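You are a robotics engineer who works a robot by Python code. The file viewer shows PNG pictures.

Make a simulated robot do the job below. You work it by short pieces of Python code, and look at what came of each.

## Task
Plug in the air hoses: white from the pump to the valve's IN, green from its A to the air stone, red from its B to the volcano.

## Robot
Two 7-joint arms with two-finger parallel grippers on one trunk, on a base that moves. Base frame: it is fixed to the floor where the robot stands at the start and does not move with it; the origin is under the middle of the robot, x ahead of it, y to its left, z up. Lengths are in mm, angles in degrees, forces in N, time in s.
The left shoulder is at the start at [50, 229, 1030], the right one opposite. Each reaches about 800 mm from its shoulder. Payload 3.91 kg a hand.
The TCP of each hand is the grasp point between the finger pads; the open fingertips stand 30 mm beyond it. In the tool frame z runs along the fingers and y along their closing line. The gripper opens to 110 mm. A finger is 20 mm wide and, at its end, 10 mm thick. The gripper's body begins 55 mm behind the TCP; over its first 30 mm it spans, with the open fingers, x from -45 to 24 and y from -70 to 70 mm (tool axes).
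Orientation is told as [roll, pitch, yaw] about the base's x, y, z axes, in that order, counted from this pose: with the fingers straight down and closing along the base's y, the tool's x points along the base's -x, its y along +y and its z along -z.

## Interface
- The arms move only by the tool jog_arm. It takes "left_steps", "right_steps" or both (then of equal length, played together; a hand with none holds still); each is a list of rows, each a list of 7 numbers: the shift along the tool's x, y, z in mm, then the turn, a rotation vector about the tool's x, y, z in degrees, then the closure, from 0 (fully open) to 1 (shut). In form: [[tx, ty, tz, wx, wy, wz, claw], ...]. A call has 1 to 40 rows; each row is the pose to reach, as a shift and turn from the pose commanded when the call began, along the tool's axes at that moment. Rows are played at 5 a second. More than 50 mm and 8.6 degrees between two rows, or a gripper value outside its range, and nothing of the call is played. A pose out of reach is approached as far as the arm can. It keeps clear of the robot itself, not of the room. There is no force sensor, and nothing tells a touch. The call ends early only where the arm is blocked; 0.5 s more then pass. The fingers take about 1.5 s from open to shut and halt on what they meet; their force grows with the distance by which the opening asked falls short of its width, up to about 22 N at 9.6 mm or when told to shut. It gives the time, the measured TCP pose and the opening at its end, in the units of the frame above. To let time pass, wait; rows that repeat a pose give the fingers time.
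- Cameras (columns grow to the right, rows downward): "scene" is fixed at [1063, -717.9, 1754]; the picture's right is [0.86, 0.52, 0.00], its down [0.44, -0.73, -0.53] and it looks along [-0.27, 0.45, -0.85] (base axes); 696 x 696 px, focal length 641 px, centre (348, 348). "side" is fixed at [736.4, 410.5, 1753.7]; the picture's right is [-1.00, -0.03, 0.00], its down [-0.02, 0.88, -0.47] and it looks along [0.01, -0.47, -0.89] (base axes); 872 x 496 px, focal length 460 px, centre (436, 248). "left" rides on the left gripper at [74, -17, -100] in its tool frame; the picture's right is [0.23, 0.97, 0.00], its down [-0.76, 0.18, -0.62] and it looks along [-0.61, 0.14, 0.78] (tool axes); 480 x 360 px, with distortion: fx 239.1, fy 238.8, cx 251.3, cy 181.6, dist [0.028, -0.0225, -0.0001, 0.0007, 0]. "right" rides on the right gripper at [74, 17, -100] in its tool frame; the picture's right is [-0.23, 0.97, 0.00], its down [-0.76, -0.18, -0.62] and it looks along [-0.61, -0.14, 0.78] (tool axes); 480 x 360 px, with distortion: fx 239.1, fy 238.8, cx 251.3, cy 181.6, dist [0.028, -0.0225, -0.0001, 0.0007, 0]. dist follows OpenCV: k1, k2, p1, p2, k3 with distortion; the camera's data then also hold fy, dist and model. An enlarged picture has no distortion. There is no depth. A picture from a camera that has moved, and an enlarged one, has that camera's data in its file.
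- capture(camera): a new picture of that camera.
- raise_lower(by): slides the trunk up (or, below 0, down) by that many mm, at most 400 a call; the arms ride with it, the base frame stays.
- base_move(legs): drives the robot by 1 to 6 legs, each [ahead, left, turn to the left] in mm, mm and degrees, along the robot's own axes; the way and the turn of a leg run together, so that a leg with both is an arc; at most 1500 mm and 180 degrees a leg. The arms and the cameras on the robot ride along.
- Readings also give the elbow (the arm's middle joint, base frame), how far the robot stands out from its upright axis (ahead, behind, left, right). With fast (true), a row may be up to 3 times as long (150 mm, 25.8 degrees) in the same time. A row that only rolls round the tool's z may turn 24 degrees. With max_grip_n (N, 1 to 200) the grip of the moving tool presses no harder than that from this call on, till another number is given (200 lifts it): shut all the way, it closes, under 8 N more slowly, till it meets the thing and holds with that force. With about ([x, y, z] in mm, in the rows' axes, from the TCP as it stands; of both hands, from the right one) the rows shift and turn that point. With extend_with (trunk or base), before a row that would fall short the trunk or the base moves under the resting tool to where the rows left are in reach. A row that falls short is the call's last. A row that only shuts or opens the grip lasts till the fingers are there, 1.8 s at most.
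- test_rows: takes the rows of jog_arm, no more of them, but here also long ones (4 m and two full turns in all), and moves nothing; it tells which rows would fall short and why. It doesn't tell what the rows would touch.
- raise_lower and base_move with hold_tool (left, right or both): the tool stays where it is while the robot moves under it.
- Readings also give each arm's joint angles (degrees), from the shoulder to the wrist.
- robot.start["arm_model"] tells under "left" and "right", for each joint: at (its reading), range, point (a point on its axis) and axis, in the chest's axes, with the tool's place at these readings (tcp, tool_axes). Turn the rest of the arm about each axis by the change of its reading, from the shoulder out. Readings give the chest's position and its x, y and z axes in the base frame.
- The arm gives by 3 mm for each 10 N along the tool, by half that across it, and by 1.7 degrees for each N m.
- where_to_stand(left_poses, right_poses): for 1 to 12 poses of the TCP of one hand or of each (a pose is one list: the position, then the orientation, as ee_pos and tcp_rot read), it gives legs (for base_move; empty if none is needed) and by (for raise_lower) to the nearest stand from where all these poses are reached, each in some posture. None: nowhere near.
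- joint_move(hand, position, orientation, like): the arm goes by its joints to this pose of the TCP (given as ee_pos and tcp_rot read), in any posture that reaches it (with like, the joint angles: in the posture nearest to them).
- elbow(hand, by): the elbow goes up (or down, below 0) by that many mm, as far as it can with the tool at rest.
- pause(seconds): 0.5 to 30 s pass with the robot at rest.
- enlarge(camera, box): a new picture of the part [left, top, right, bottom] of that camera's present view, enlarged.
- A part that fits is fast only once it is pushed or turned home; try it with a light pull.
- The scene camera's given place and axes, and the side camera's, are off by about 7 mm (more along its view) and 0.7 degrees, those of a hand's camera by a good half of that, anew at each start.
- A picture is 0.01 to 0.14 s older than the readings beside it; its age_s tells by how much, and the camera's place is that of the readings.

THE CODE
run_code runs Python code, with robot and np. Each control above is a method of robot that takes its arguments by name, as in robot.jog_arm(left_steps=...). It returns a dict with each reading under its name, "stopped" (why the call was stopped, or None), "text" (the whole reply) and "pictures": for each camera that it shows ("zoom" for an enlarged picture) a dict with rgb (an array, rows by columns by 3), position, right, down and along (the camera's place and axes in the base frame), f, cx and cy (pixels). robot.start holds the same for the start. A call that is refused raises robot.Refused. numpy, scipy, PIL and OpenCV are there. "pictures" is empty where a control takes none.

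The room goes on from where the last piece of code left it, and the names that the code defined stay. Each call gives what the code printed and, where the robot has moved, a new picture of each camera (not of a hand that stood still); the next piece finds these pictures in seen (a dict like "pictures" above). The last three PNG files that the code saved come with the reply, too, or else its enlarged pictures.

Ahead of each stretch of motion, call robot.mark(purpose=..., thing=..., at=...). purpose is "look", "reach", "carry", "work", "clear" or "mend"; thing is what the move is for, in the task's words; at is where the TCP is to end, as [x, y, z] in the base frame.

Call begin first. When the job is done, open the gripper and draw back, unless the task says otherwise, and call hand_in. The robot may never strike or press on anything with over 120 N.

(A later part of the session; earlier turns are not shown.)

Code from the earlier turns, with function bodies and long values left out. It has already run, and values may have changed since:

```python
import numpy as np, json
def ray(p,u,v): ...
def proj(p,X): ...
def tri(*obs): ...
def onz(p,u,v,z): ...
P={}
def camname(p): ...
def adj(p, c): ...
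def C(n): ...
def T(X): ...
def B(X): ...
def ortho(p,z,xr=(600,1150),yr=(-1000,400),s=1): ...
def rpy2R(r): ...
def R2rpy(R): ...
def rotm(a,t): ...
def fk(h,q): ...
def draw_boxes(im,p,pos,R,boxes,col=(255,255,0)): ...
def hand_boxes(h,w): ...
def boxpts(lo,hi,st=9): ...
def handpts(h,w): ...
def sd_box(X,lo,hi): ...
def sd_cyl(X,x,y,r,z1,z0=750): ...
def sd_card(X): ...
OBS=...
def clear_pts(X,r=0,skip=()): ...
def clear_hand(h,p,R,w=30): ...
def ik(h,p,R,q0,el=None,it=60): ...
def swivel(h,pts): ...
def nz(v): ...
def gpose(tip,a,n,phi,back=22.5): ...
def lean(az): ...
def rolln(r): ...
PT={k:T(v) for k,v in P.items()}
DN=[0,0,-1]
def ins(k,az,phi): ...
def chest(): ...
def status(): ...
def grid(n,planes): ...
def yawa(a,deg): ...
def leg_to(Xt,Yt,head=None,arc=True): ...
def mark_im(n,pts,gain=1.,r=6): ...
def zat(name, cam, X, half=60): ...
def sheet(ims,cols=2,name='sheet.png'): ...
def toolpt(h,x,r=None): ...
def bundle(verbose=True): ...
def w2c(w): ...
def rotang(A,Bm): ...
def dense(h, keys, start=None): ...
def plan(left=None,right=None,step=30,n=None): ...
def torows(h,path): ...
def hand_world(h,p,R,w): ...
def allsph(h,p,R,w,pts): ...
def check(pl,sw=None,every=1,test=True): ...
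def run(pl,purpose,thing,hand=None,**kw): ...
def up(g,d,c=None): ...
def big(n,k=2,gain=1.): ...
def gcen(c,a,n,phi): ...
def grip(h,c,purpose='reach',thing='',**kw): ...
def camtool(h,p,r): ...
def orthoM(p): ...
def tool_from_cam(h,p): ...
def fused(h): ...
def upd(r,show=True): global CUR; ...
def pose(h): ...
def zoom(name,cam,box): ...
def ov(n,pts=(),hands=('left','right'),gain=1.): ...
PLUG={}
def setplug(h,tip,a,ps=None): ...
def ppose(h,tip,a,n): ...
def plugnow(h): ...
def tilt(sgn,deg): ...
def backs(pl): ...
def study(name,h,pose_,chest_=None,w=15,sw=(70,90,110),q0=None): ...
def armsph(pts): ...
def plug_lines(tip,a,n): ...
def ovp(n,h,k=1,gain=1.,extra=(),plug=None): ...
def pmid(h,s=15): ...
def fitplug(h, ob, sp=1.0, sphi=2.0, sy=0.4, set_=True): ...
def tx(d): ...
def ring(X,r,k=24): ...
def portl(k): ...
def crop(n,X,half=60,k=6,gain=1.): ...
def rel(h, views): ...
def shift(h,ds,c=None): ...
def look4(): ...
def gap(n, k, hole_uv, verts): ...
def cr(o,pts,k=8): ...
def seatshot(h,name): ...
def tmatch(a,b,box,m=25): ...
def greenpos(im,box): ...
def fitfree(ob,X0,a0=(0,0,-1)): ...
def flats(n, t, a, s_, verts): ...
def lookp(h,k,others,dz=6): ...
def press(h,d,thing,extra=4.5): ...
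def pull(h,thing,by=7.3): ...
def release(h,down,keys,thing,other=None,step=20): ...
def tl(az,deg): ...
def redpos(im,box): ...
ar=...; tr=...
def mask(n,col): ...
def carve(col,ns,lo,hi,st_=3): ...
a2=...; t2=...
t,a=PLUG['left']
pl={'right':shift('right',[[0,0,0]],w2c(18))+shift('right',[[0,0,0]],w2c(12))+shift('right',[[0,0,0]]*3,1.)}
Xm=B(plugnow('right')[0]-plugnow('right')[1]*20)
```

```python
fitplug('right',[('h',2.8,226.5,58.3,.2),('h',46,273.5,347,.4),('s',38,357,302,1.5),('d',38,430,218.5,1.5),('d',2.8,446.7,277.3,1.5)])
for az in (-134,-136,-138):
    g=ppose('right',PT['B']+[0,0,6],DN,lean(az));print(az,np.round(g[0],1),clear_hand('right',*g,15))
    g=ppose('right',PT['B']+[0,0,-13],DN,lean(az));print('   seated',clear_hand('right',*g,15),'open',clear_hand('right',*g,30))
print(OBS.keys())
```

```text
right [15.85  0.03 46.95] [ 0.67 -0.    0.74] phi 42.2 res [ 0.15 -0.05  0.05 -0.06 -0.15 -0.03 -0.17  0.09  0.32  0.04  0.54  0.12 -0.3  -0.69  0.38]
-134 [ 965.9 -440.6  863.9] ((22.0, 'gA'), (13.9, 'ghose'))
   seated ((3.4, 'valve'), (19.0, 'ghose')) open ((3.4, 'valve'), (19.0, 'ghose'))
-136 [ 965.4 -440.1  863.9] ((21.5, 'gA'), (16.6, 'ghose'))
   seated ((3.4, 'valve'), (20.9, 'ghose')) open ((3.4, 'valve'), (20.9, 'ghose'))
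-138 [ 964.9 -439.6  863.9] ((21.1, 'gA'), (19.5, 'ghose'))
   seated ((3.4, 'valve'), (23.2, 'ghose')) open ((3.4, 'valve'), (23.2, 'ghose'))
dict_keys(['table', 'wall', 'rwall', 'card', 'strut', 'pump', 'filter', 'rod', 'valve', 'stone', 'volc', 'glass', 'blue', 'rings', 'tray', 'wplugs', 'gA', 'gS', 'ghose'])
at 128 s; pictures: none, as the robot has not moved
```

```python
gB=ppose('right',PT['B']+[0,0,6],DN,lean(-137))
v1=ppose('right',[950,-468,900],DN,lean(-141))
v2=ppose('right',PT['B']+[-2,-3,38],DN,lean(-137))
gl=ppose('left',[885,-360,1078],*tl(120,58))
pl=plan(right=[v1,v2,gB],left=[gl],step=18)
check(pl,every=1);print(backs(pl))
print([clear_pts(np.array([p+R@PLUG['right'][0]]))for p,R,c in pl['right']])
```

```text
0 | l [ 836 -388 1263] e0 sw78 q[ -69  103  105 -100   -1] fin(205.9, card) body(233.6, wall) arm(269.9, wall) | r [ 879 -549  986] e0 sw79 q[-88 116  29 -63  55] fin(74.0, ghose) body(106.3, card) arm(167.0, rwall) | L-R 189
 1 | l [ 838 -387 1257] e0 sw78 q[ -69  103  104 -100   -1] fin(200.0, card) body(231.5, wall) arm(268.1, wall) | r [ 884 -542  984] e0 sw79 q[-88 114  30 -62  54] fin(67.1, ghose) body(98.8, card) arm(172.3, rwall) | L-R 183
 2 | l [ 842 -385 1247] e0 sw79 q[-70 103 103 -99  -1] fin(190.1, card) body(228.1, wall) arm(265.0, wall) | r [ 893 -532  979] e0 sw79 q[-88 111  31 -60  53] fin(56.6, ghose) body(86.8, card) arm(181.1, rwall) | L-R 174
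 3 | l [ 846 -383 1236] e0 sw79 q[-71 104 101 -98  -1] fin(178.4, card) body(223.9, wall) arm(261.2, wall) | r [ 903 -519  973] e0 sw79 q[-88 107  32 -57  51] fin(47.4, ghose) body(73.4, card) arm(174.7, card) | L-R 165
 4 | l [ 850 -381 1224] e0 sw79 q[-71 104 100 -97  -1] fin(166.7, card) body(219.8, wall) arm(257.5, wall) | r [ 913 -508  966] e0 sw79 q[-88 103  33 -55  50] fin(43.4, ghose) body(61.4, card) arm(160.9, card) | L-R 156
 5 | l [ 855 -379 1213] e0 sw79 q[-72 104  99 -95  -1] fin(155.1, card) body(215.7, wall) arm(253.8, wall) | r [ 922 -496  958] e0 sw79 q[-88  99  34 -52  48] fin(41.4, ghose) body(51.5, card) arm(147.6, card) | L-R 149
 6 | l [ 859 -377 1201] e0 sw80 q[-73 104  98 -94  -1] fin(143.5, card) body(211.6, wall) arm(250.1, wall) | r [ 931 -486  950] e0 sw79 q[-89  95  36 -49  46] fin(42.5, ghose) body(43.7, card) arm(135.0, card) | L-R 142
 7 | l [ 863 -375 1190] e0 sw80 q[-73 104  96 -93  -1] fin(132.0, card) body(207.5, wall) arm(246.3, wall) | r [ 939 -475  941] e0 sw79 q[-89  90  37 -47  44] fin(44.7, ghose) body(39.5, card) arm(122.2, card) | L-R 135
 8 | l [ 868 -373 1178] e0 sw80 q[-74 104  95 -92  -1] fin(120.5, card) body(200.0, card) arm(242.6, wall) | r [ 948 -463  930] e0 sw79 q[-90  86  38 -44  42] fin(46.9, ghose) body(23.2, ghose) arm(107.9, card) | L-R 128
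 9 | l [ 872 -371 1167] e0 sw80 q[-75 104  94 -91  -1] fin(109.1, card) body(188.4, card) arm(238.8, wall) | r [ 956 -453  917] e0 sw79 q[-90  81  39 -41  39] fin(38.0, ghose) body(11.8, ghose) arm(94.9, card) | L-R 122
10 | l [ 876 -368 1155] e0 sw81 q[-76 104  92 -90  -1] fin(97.5, card) body(176.9, card) arm(235.1, wall) | r [ 961 -445  904] e0 sw79 q[-91  76  41 -39  37] fin(28.9, gA) body(12.9, ghose) arm(85.8, card) | L-R 119
11 | l [ 881 -366 1144] e0 sw81 q[-76 103  91 -88  -1] fin(85.9, card) body(165.4, card) arm(231.3, wall) | r [ 964 -442  890] e0 sw79 q[-92  73  41 -36  35] fin(23.7, gA) body(14.3, ghose) arm(82.0, card) | L-R 120
12 | l [ 884 -365 1134] e0 sw81 q[-77 103  90 -87  -1] fin(76.3, card) body(155.8, card) arm(228.2, wall) | r [ 965 -440  876] e0 sw79 q[-92  70  41 -34  35] fin(21.8, gA) body(16.1, ghose) arm(80.4, card) | L-R 123
13 | l [ 886 -364 1128] e0 sw81 q[-77 102  89 -87  -1] fin(70.6, card) body(150.1, card) arm(226.3, wall) | r [ 965 -440  867] e0 sw79 q[-92  68  40 -33  35] fin(21.3, gA) body(17.5, ghose) arm(80.0, card) | L-R 125
14 | l [ 887 -363 1126] e0 sw81 q[-77 102  89 -87  -1] fin(68.7, card) body(148.1, card) arm(225.7, wall) | r [ 965 -440  864] e0 sw79 q[-93  68  40 -33  35] fin(21.3, gA) body(18.1, ghose) arm(80.0, card) | L-R 126
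every row is in reach
[302, 296, 289, 281, 275, 270, 265, 262, 260, 260, 261, 263, 266, 268, 269]
[(81.6, 'ghose'), (76.7, 'ghose'), (70.3, 'ghose'), (66.3, 'ghose'), (66.6, 'ghose'), (71.0, 'ghose'), (78.8, 'ghose'), (75.2, 'ghose'), (63.1, 'ghose'), (51.8, 'ghose'), (42.8, 'gA'), (31.5, 'valve'), (17.8, 'valve'), (8.9, 'valve'), (5.9, 'valve')]
at 128 s; pictures: scene, side
```

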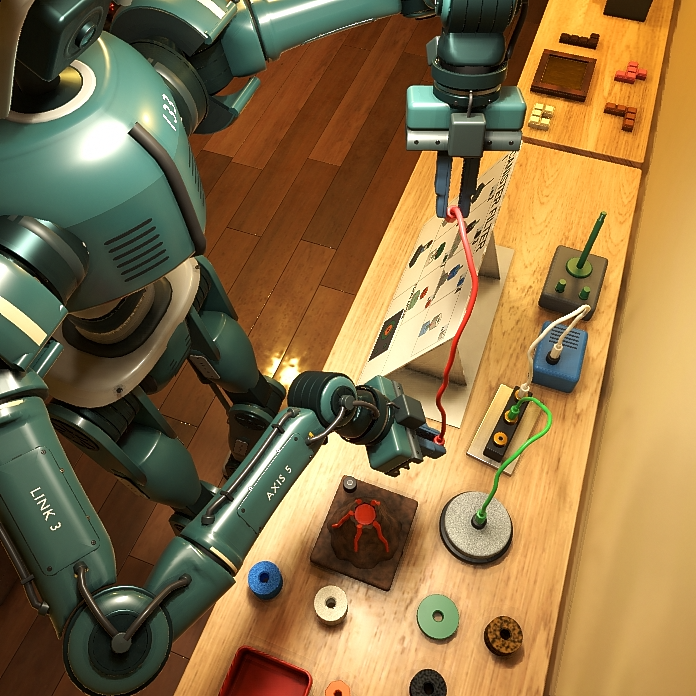

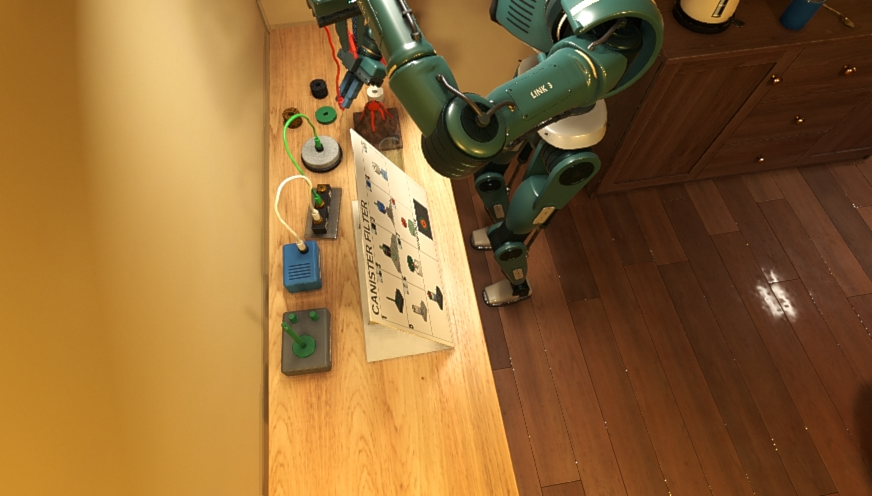

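```python
gB=ppose('right',PT['B']+[0,0,6],DN,lean(-138))
v1=ppose('right',[950,-466,892],DN,lean(-143))
v2=ppose('right',PT['B']+[-2,-3,36],DN,lean(-139))
gl=ppose('left',[885,-360,1082],*tl(120,58))
pl=plan(right=[v1,v2,gB],left=[gl],step=18)
check(pl,every=2);print(backs(pl))
r=run(pl,'carry','red hose',hand='right')
lookp('right','B',['scene','side','left'])
```

```text
0 | l [ 836 -388 1263] e0 sw78 q[ -69  103  105 -100   -1] fin(206.0, card) body(233.6, wall) arm(269.9, wall) | r [ 879 -549  985] e0 sw79 q[-88 116  29 -63  55] fin(74.2, ghose) body(106.3, card) arm(167.1, rwall) | L-R 189
 2 | l [ 842 -385 1248] e0 sw79 q[-70 103 103 -99  -1] fin(190.6, card) body(228.1, wall) arm(265.0, wall) | r [ 892 -532  977] e0 sw79 q[-88 111  30 -60  54] fin(58.0, ghose) body(87.0, card) arm(181.2, rwall) | L-R 176
 4 | l [ 850 -381 1225] e0 sw79 q[-71 104 100 -97  -1] fin(167.8, card) body(219.8, wall) arm(257.5, wall) | r [ 910 -509  962] e0 sw78 q[-88 103  31 -56  52] fin(45.4, ghose) body(61.4, card) arm(159.8, card) | L-R 158
 6 | l [ 859 -377 1203] e0 sw79 q[-73 104  98 -94  -1] fin(145.4, card) body(211.6, wall) arm(250.1, wall) | r [ 927 -487  945] e0 sw78 q[-88  95  33 -51  49] fin(44.8, ghose) body(43.1, card) arm(132.6, card) | L-R 143
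 8 | l [ 868 -373 1181] e0 sw80 q[-74 104  95 -92  -1] fin(123.0, card) body(202.5, card) arm(242.6, wall) | r [ 944 -465  926] e0 sw78 q[-89  86  35 -46  45] fin(49.5, ghose) body(26.0, ghose) arm(105.8, card) | L-R 129
10 | l [ 876 -368 1158] e0 sw80 q[-75 103  93 -90  -1] fin(100.7, card) body(180.1, card) arm(235.1, wall) | r [ 960 -445  903] e0 sw78 q[-91  77  38 -40  41] fin(29.1, gA) body(14.9, ghose) arm(82.5, card) | L-R 119
12 | l [ 884 -365 1138] e0 sw81 q[-77 103  90 -88  -1] fin(80.1, card) body(159.6, card) arm(228.2, wall) | r [ 965 -440  876] e0 sw79 q[-92  70  39 -35  38] fin(21.6, gA) body(17.8, ghose) arm(77.9, card) | L-R 123
14 | l [ 887 -363 1130] e0 sw81 q[-77 102  90 -87  -1] fin(72.7, card) body(152.1, card) arm(225.7, wall) | r [ 965 -440  864] e0 sw79 q[-93  68  39 -34  37] fin(21.1, gA) body(19.5, ghose) arm(78.1, card) | L-R 127
every row is in reach
[302, 298, 291, 285, 279, 274, 270, 267, 265, 264, 265, 266, 269, 272, 273]
t 131.0 stopped None chest [ 408.18 -500.07 1269.5 ] head [495.4, -417.4, 11.0] out [589.0, 295.0, 486.0, 331.0]
  left [ 886.17 -362.57 1130.8 ] rpy [0.2, -14.0, -50.5] w 12.9 q [ 86  42 -77 102  90 -87  -1] sw 81 arm (226.2, 'wall') hand ((73.0, 'card'), (152.4, 'card'))
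  right [ 964.5  -439.71  863.74] rpy [0.3, -42.3, 52.2] w 12.8 q [ 58  11 -92  68  39 -34  36] sw 78 arm (79.0, 'card') hand ((21.7, 'gA'), (19.4, 'ghose'))
  err left [-0.83  0.63  0.35] 0.16 deg
  err right [-0.4  -0.13 -0.2 ] 0.25 deg
scene origin 305 302 k 8
side origin 391 203 k 8
left origin 197 131 k 8
at 131 s; pictures: scene, right, left, side, sheet.png
```

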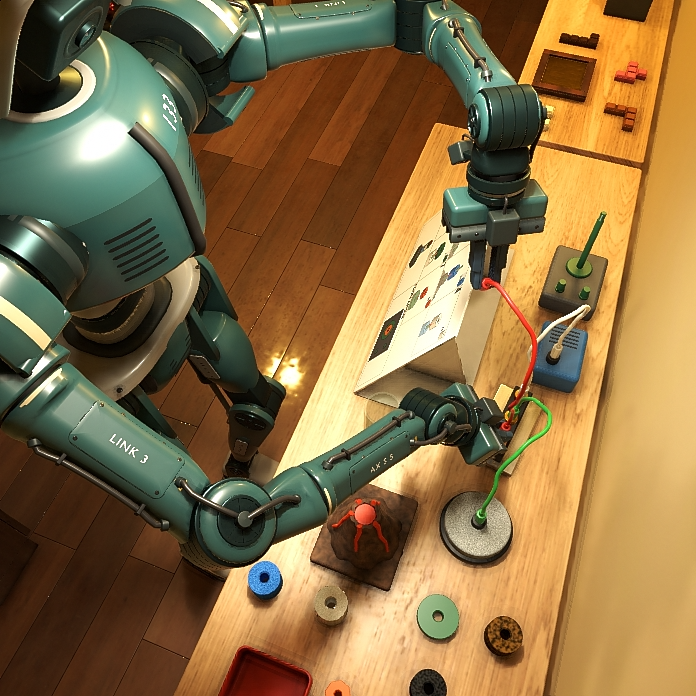

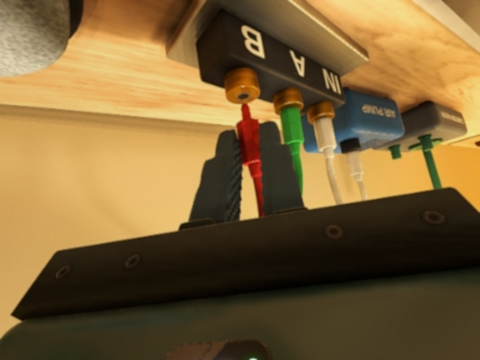

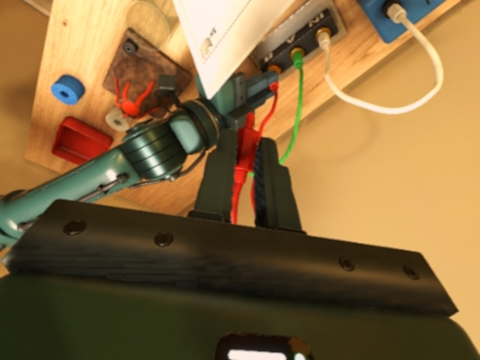

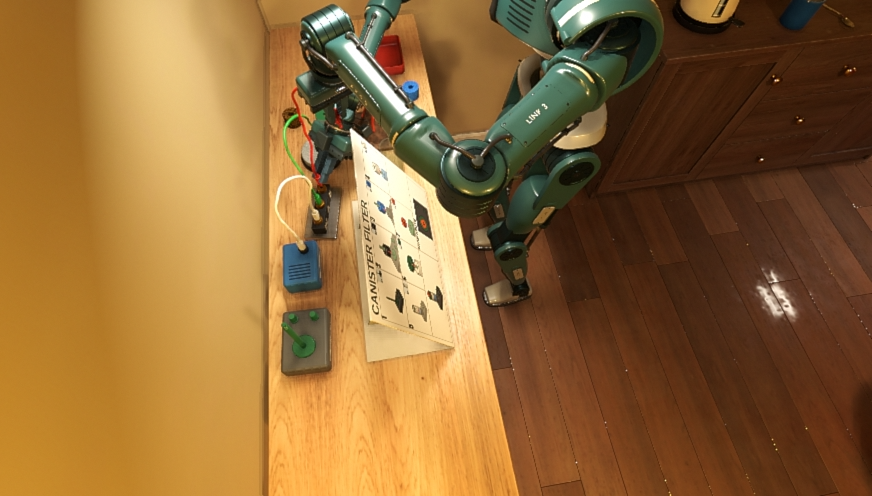

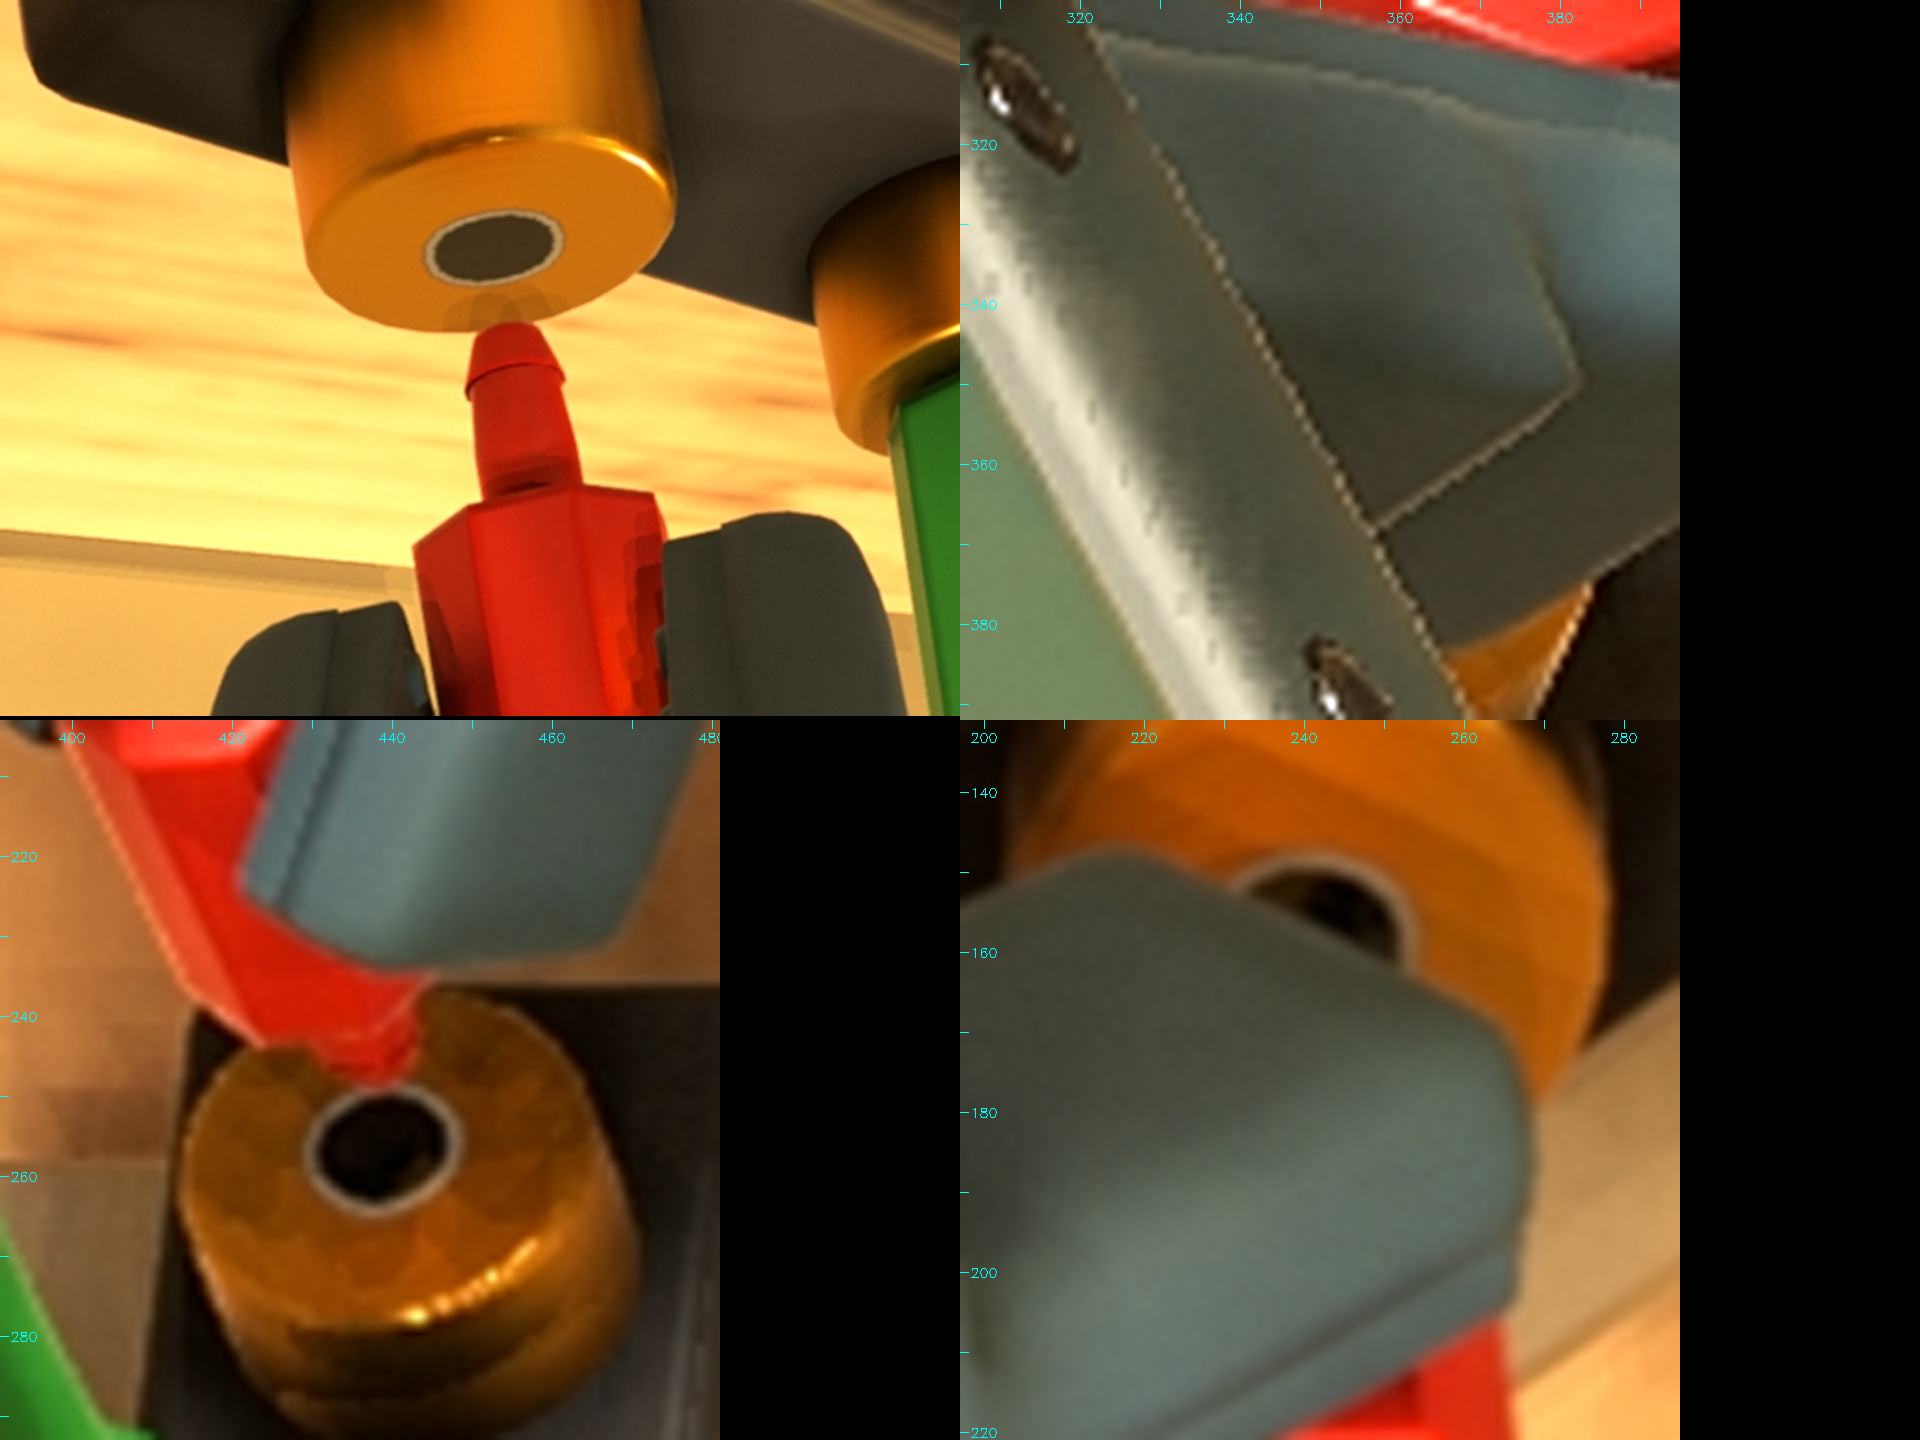

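```python
d=rel('right',[('h',(247,123.5),(258,192.5)),('side',(439.0,256.9),(436.5,240.9))])
d=rel('right',[('h',(247,123.5),(258,192.5)),('side',(439.0,256.9),(436.0,241.5))])
im=crop('side',P['B']+[0,0,5],22,30,1.6)
sheet([im],1)
```

```text
right hole [ 979.44 -425.96  812.62] [0.0, 0.0] barb [ 978.17 -427.09  822.14] [0.2, 0.2] tip->hole [ 1.27  1.12 -6.72] axis [-0.  0. -1.] tip(model) [ 979.11 -426.22  818.35]
right hole [ 979.44 -425.96  812.62] [0.0, 0.0] barb [ 978.42 -426.92  821.99] [0.2, 0.2] tip->hole [ 1.03  0.95 -6.57] axis [-0.  0. -1.] tip(model) [ 979.11 -426.22  818.35]
side origin 414 228 k 30
at 131 s; pictures: sheet.png
```

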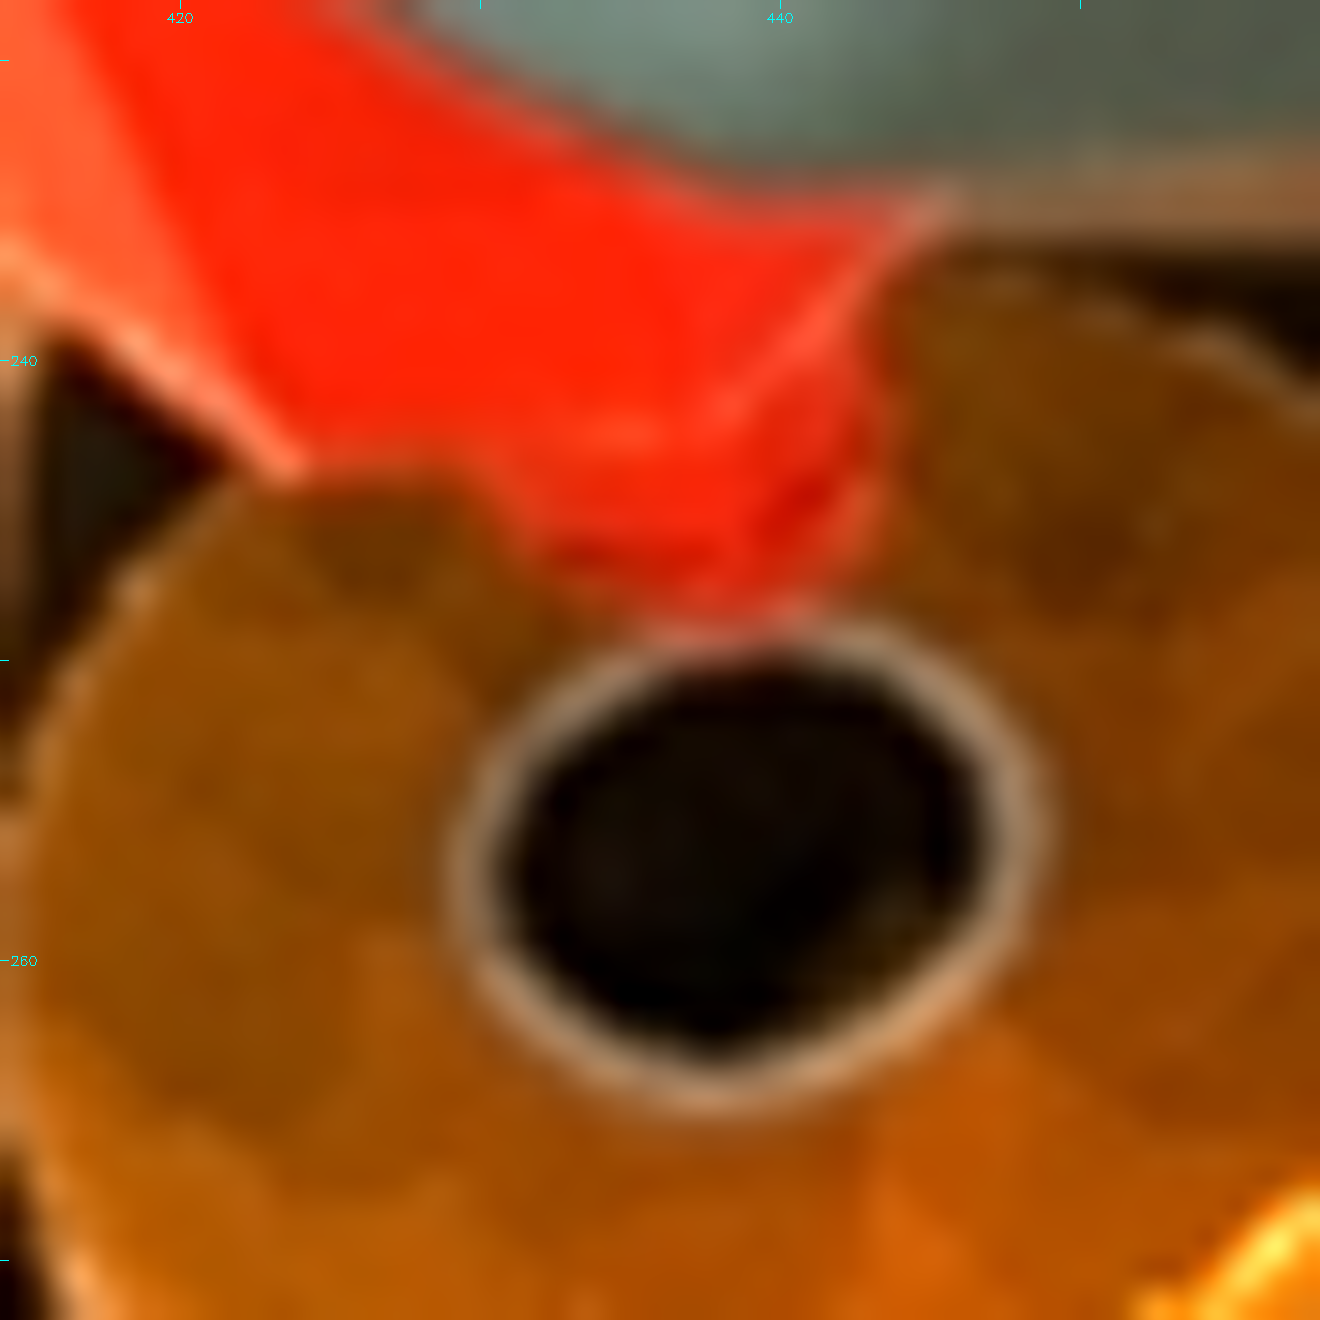

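```python
e=np.array([1.15,1.0,-5.3])
r=run({'right':shift('right',[e*[.7,.7,.5],e,e])},'carry','red hose')
lookp('right','B',['side'],2)
```

```text
t 131.8 stopped None chest [ 408.08 -500.05 1269.5 ] head [495.4, -417.4, 11.0] out [590.0, 295.0, 486.0, 328.0]
  left [ 886.08 -362.76 1131.11] rpy [0.2, -14.0, -50.5] w 12.9 q [ 86  42 -77 102  90 -87  -1] sw 81 arm (226.4, 'wall') hand ((73.3, 'card'), (152.7, 'card'))
  right [ 965.49 -437.84  858.56] rpy [0.3, -42.1, 52.1] w 12.8 q [ 58  10 -92  66  39 -33  35] sw 78 arm (77.2, 'card') hand ((16.9, 'valve'), (20.4, 'ghose'))
  err right [-0.15  0.87  0.12] 0.15 deg
side origin 390 203 k 8
at 132 s; pictures: scene, right, side, sheet.png
```

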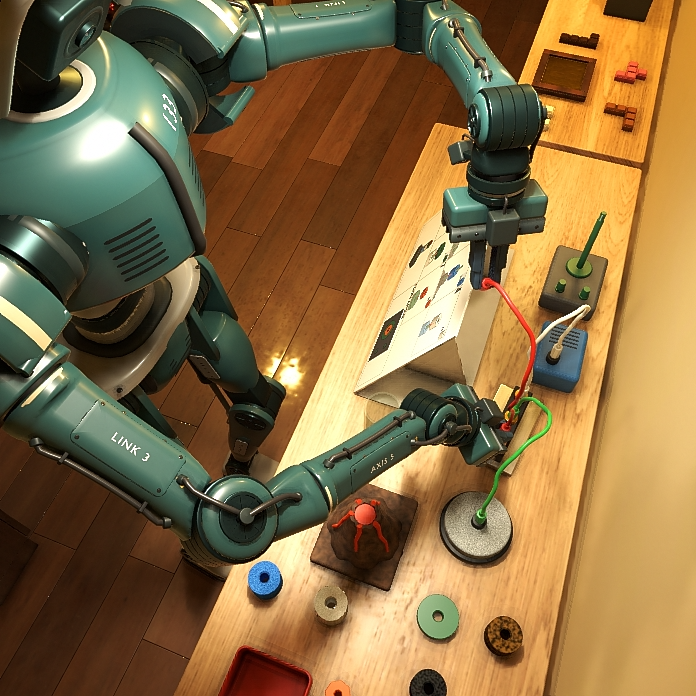

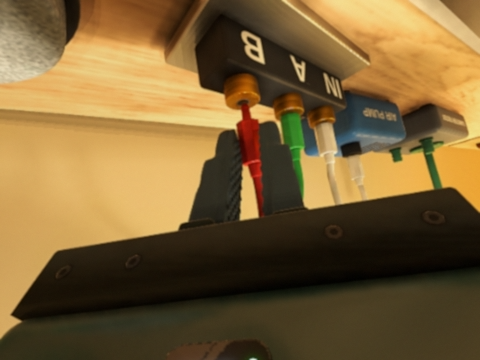

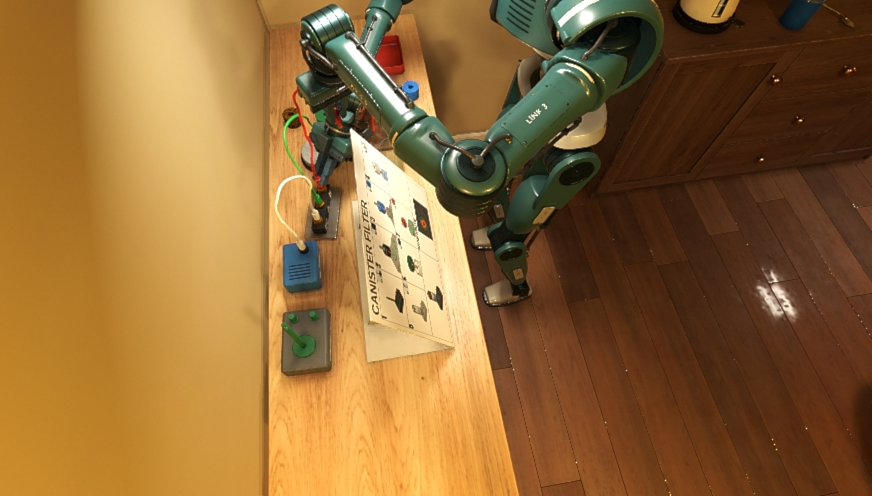

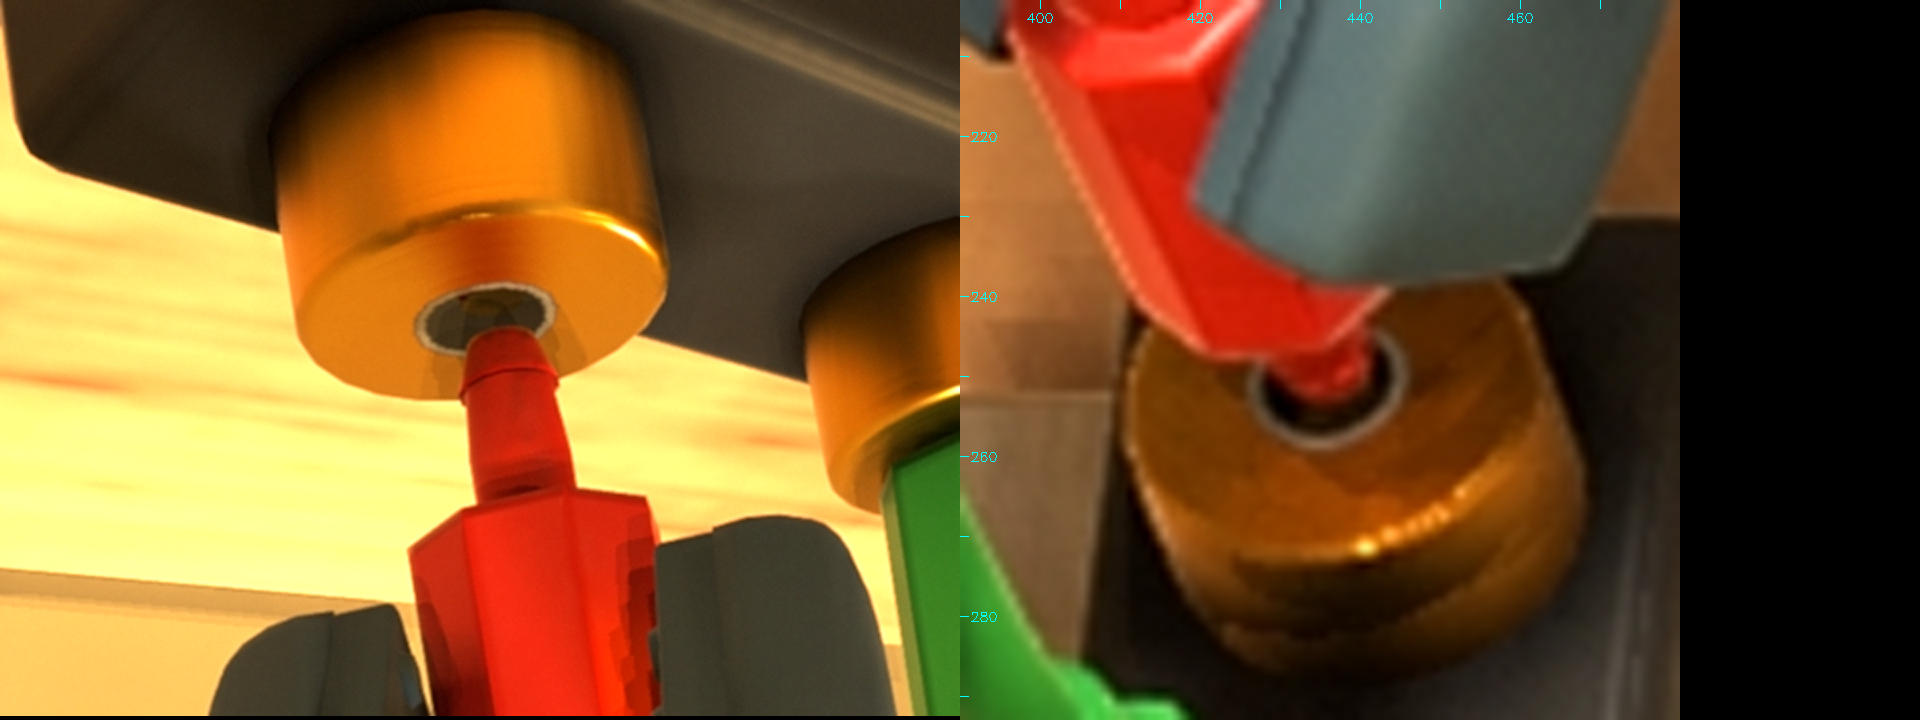

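```python
d=rel('right',[('h',(242.5,159.5),(255,195)),('side',(436.0,251.0),(434.5,245.2))])
```

```text
right hole [ 979.38 -425.98  812.46] [0.1, 0.1] barb [ 978.91 -425.51  817.11] [0.2, 0.2] tip->hole [ 0.48 -0.48 -1.85] axis [-0.  0. -1.] tip(model) [ 980.05 -424.42  813.13]
at 132 s; pictures: none, as the robot has not moved
```

```python
press('right',d,'red hose')
seatshot('right','q1');sheet([big('q1',2,1.5)],1)
```

```text
t 133.6 stopped None chest [ 407.94 -499.11 1269.6 ] head [495.4, -417.4, 11.0] out [590.0, 295.0, 486.0, 324.0]
  left [ 885.95 -362.99 1131.27] rpy [0.2, -14.0, -50.5] w 12.9 q [ 86  42 -77 102  90 -87  -1] sw 81 arm (226.5, 'wall') hand ((73.5, 'card'), (152.9, 'card'))
  right [ 966.61 -438.78  845.22] rpy [0.3, -42.7, 52.2] w 12.8 q [ 57   9 -93  63  39 -30  36] sw 79 arm (75.6, 'ghose') hand ((3.7, 'valve'), (22.5, 'ghose'))
  err right [ 0.63 -0.45  5.01] 0.49 deg
cmd 18.34575379519458 moved [  1.11  -0.93 -13.33]
at 134 s; pictures: scene, right, side, sheet.png
```

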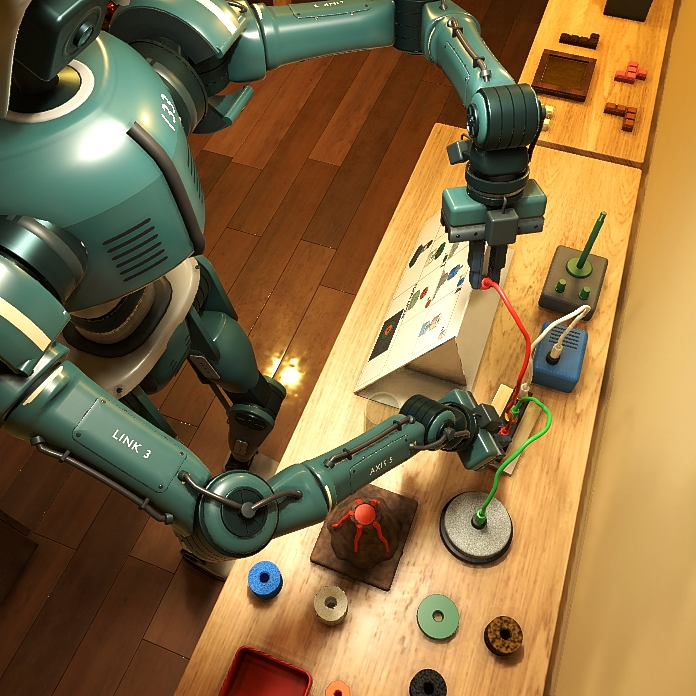

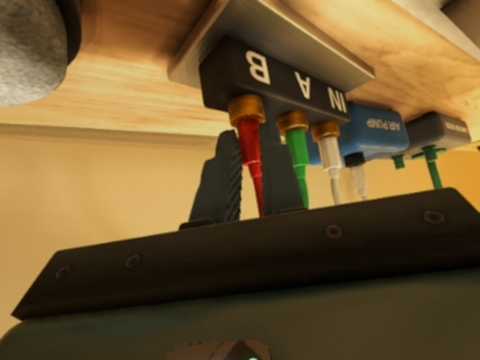

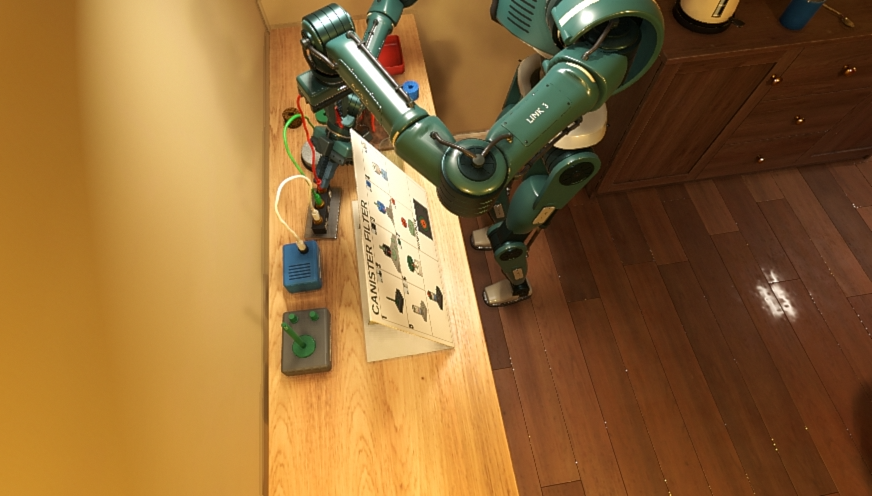

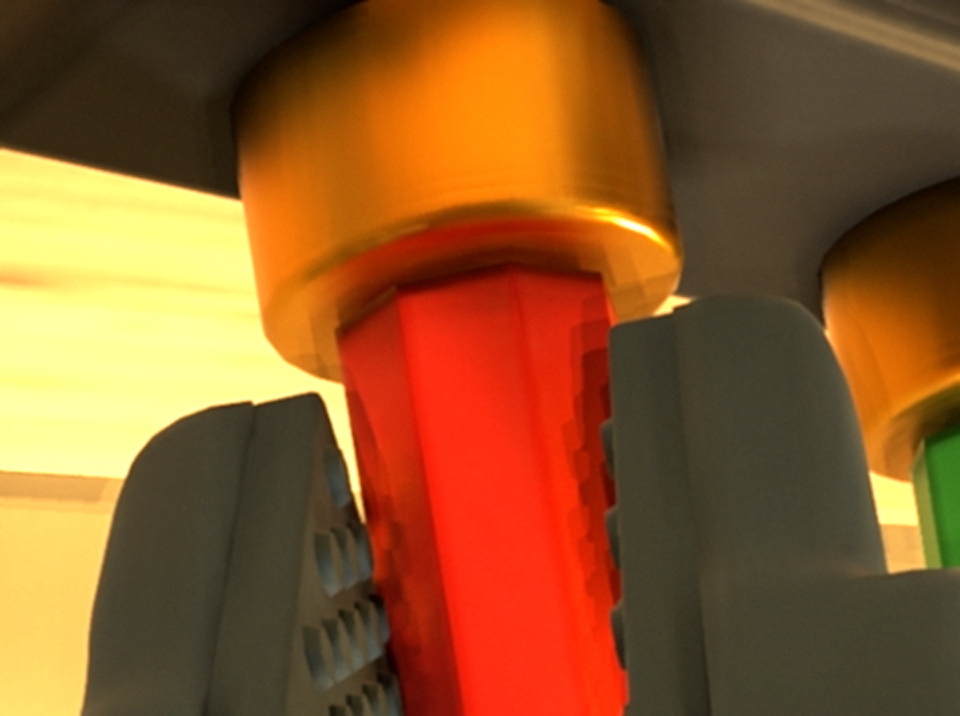

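```python
pull('right','red hose',7.5)
```

```text
t 134.7 stopped None chest [ 408.95 -500.82 1268.8 ] head [495.4, -417.4, 11.0] out [591.0, 295.0, 486.0, 323.0]
  left [ 887.09 -363.23 1131.21] rpy [0.2, -14.0, -50.5] w 12.9 q [ 86  41 -77 102  90 -87  -1] sw 81 arm (225.6, 'wall') hand ((73.4, 'card'), (152.8, 'card'))
  right [ 966.61 -438.11  846.43] rpy [0.4, -41.8, 52.0] w 12.8 q [ 58   9 -93  64  40 -31  35] sw 79 arm (74.4, 'ghose') hand ((4.7, 'valve'), (22.5, 'ghose'))
  err right [ 0.    0.67 -6.29] 0.84 deg
moved [0.   0.67 1.21]
collar shift mm -0.27553763440860213 (array([-0.31, -2.56]), 0.99)
at 135 s; pictures: scene, side, sheet.png
```

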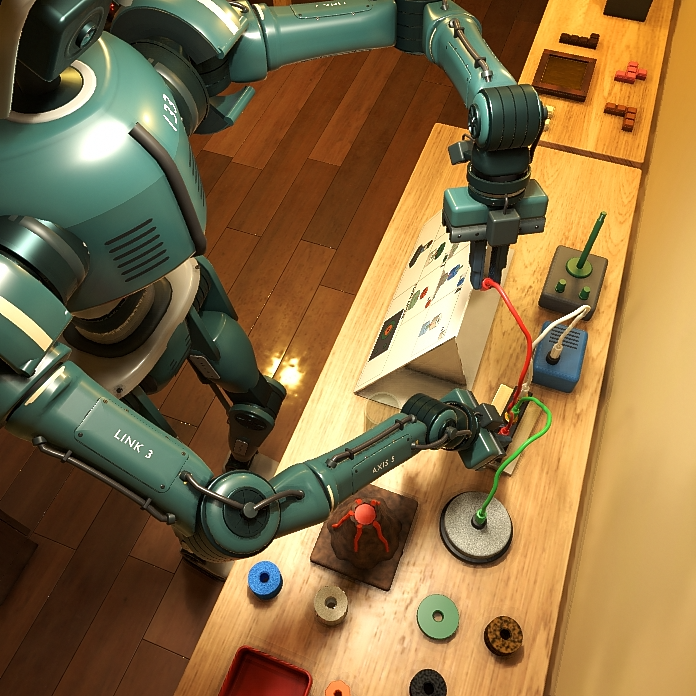

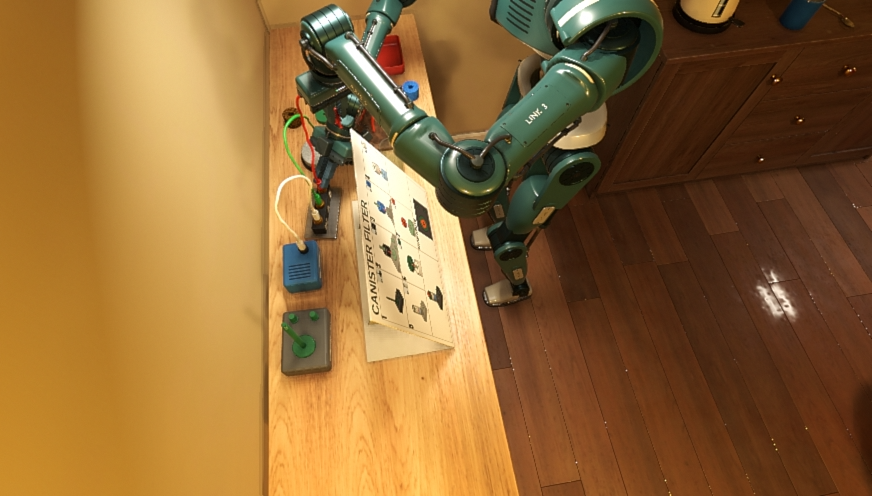

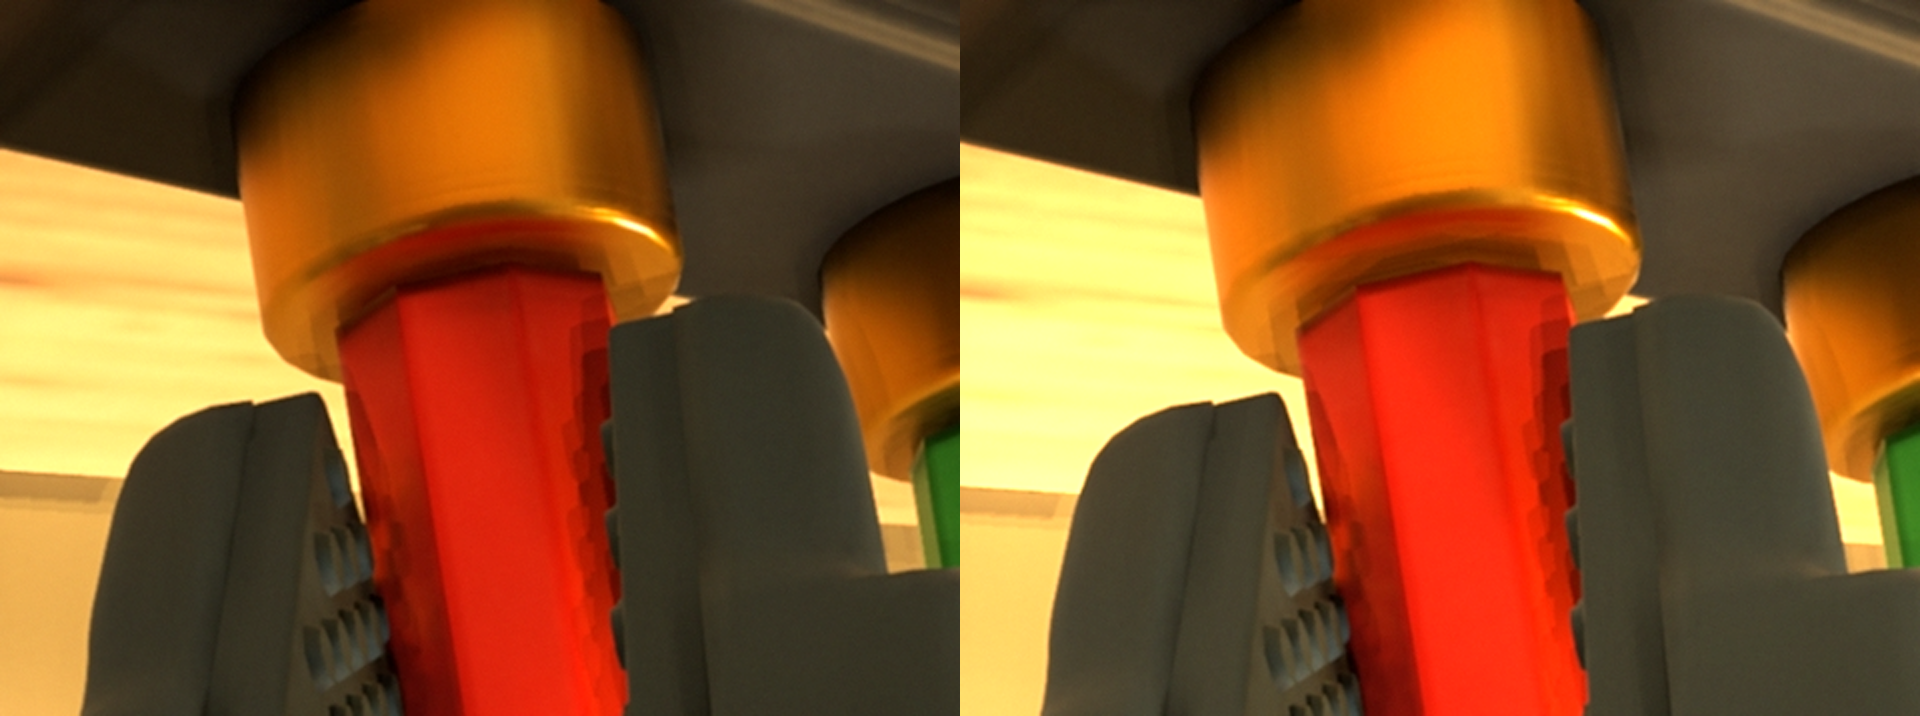

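```python
p,R=pose('right');z=R[:,2];n=np.array(lean(-138))
OBS['rB']=OBS['gA'].__class__ if False else OBS.get('rB',None)
if OBS['rB'] is None: del OBS['rB']
print(OBS['gA'])
k1=(p+n*26+[0,0,16],R,w2c(30))
k2=(p+n*85+[0,0,85],R,w2c(36))
Rf=ppose('right',[0,0,0],DN,lean(-120))[1]
Rm=ppose('right',[0,0,0],DN,lean(-132))[1]
k3=(np.array([850,-610,975.]),Rm,w2c(45))
k4=(np.array([800,-778,962.]),Rf,w2c(60))
pl=release('right',2.4,[k1,k2,k3,k4],'red hose',step=28)
check(pl,every=1)
cam=k4[0]+k4[1]@np.array([74,17,-100]);v=PT['volc']+[0,0,6]-cam;vt=k4[1].T@v
print('cam',cam,'elev',np.degrees(np.arcsin(-v[2]/np.linalg.norm(v))),'px',251+239*(vt@[-.23,.97,0])/(vt@[-.61,-.14,.78]),182+239*(vt@[-.76,-.18,-.62])/(vt@[-.61,-.14,.78]))
```

```text
<function <lambda> at 0x7fe714014540>
 0 | r [ 967 -438  844] e0 sw79 q[-93  63  39 -31  35] fin(2.3, valve) body(23.2, ghose) arm(75.1, ghose) | L-R 138
 1 | r [ 967 -438  844] e0 sw79 q[-93  63  39 -31  35] fin(2.3, valve) body(23.2, ghose) arm(75.1, ghose) | L-R 138
 2 | r [ 967 -438  844] e0 sw79 q[-93  63  39 -31  35] fin(2.3, valve) body(23.2, ghose) arm(75.1, ghose) | L-R 138
 3 | r [ 965 -440  848] e0 sw79 q[-93  65  39 -32  36] fin(6.1, valve) body(22.1, ghose) arm(77.9, ghose) | L-R 137
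 4 | r [ 958 -445  852] e0 sw79 q[-93  68  37 -33  37] fin(10.6, valve) body(22.6, ghose) arm(83.7, card) | L-R 139
 5 | r [ 949 -454  861] e0 sw78 q[-92  74  36 -35  39] fin(20.8, valve) body(23.8, ghose) arm(92.2, card) | L-R 143
 6 | r [ 937 -464  875] e0 sw78 q[-91  80  34 -38  41] fin(39.5, valve) body(24.6, ghose) arm(103.6, card) | L-R 146
 7 | r [ 925 -474  897] e0 sw78 q[-91  88  34 -42  43] fin(54.5, ghose) body(31.7, ghose) arm(117.9, card) | L-R 143
 8 | r [ 913 -484  918] e0 sw79 q[-90  94  34 -45  44] fin(53.4, ghose) body(45.7, card) arm(134.5, card) | L-R 137
 9 | r [ 901 -498  934] e0 sw79 q[-90 100  34 -47  45] fin(52.0, ghose) body(58.2, card) arm(153.9, card) | L-R 141
10 | r [ 890 -515  945] e0 sw81 q[-90 105  35 -47  44] fin(53.8, ghose) body(79.3, card) arm(178.0, card) | L-R 151
11 | r [ 880 -537  957] e0 sw82 q[-90 110  37 -46  42] fin(58.7, ghose) body(105.3, volc) arm(160.9, rwall) | L-R 166
12 | r [ 869 -560  966] e0 sw84 q[-91 114  39 -45  40] fin(72.5, ghose) body(117.1, volc) arm(139.1, rwall) | L-R 185
13 | r [ 859 -585  972] e0 sw87 q[-91 117  42 -43  36] fin(90.0, ghose) body(130.1, volc) arm(118.8, rwall) | L-R 208
14 | r [ 850 -609  975] e0 sw89 q[-92 120  44 -40  33] fin(90.3, volc) body(140.3, volc) arm(101.4, rwall) | L-R 232
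15 | r [ 842 -632  975] e0 sw92 q[-94 121  48 -36  27] fin(86.1, volc) body(141.7, volc) arm(86.7, rwall) | L-R 257
16 | r [ 834 -656  975] e0 sw95 q[-96 122  54 -32  19] fin(85.8, volc) body(146.9, volc) arm(74.3, rwall) | L-R 279
17 | r [ 826 -680  974] e0 sw98 q[-99 122  61 -29   9] fin(85.1, volc) body(155.4, volc) arm(64.3, rwall) | L-R 303
18 | r [ 819 -705  973] e0 sw101 q[-102  121   71  -26   -3] fin(88.0, volc) body(167.0, volc) arm(55.8, rwall) | L-R 327
19 | r [ 812 -729  970] e0 sw103 q[-104  120   84  -25  -18] fin(97.1, volc) body(180.8, volc) arm(47.5, rwall) | L-R 348
20 | r [ 806 -750  967] e0 sw105 q[-104  119   94  -25  -32] fin(108.7, volc) body(183.7, tray) arm(42.0, rwall) | L-R 348
21 | r [ 803 -766  965] e0 sw106 q[-104  117  102  -26  -41] fin(117.5, volc) body(181.0, tray) arm(39.0, rwall) | L-R 348
22 | r [ 801 -775  963] e0 sw107 q[-103  116  106  -27  -47] fin(122.6, volc) body(179.2, tray) arm(37.4, rwall) | L-R 348
23 | r [ 800 -778  962] e0 sw107 q[-103  116  107  -27  -48] fin(124.4, volc) body(178.5, tray) arm(37.0, rwall) | L-R 348
every row is in reach
cam [ 724.16 -875.05  986.38] elev 31.257622762358945 px 348.31671194408034 55.97434351329359
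at 135 s; pictures: scene, side
```

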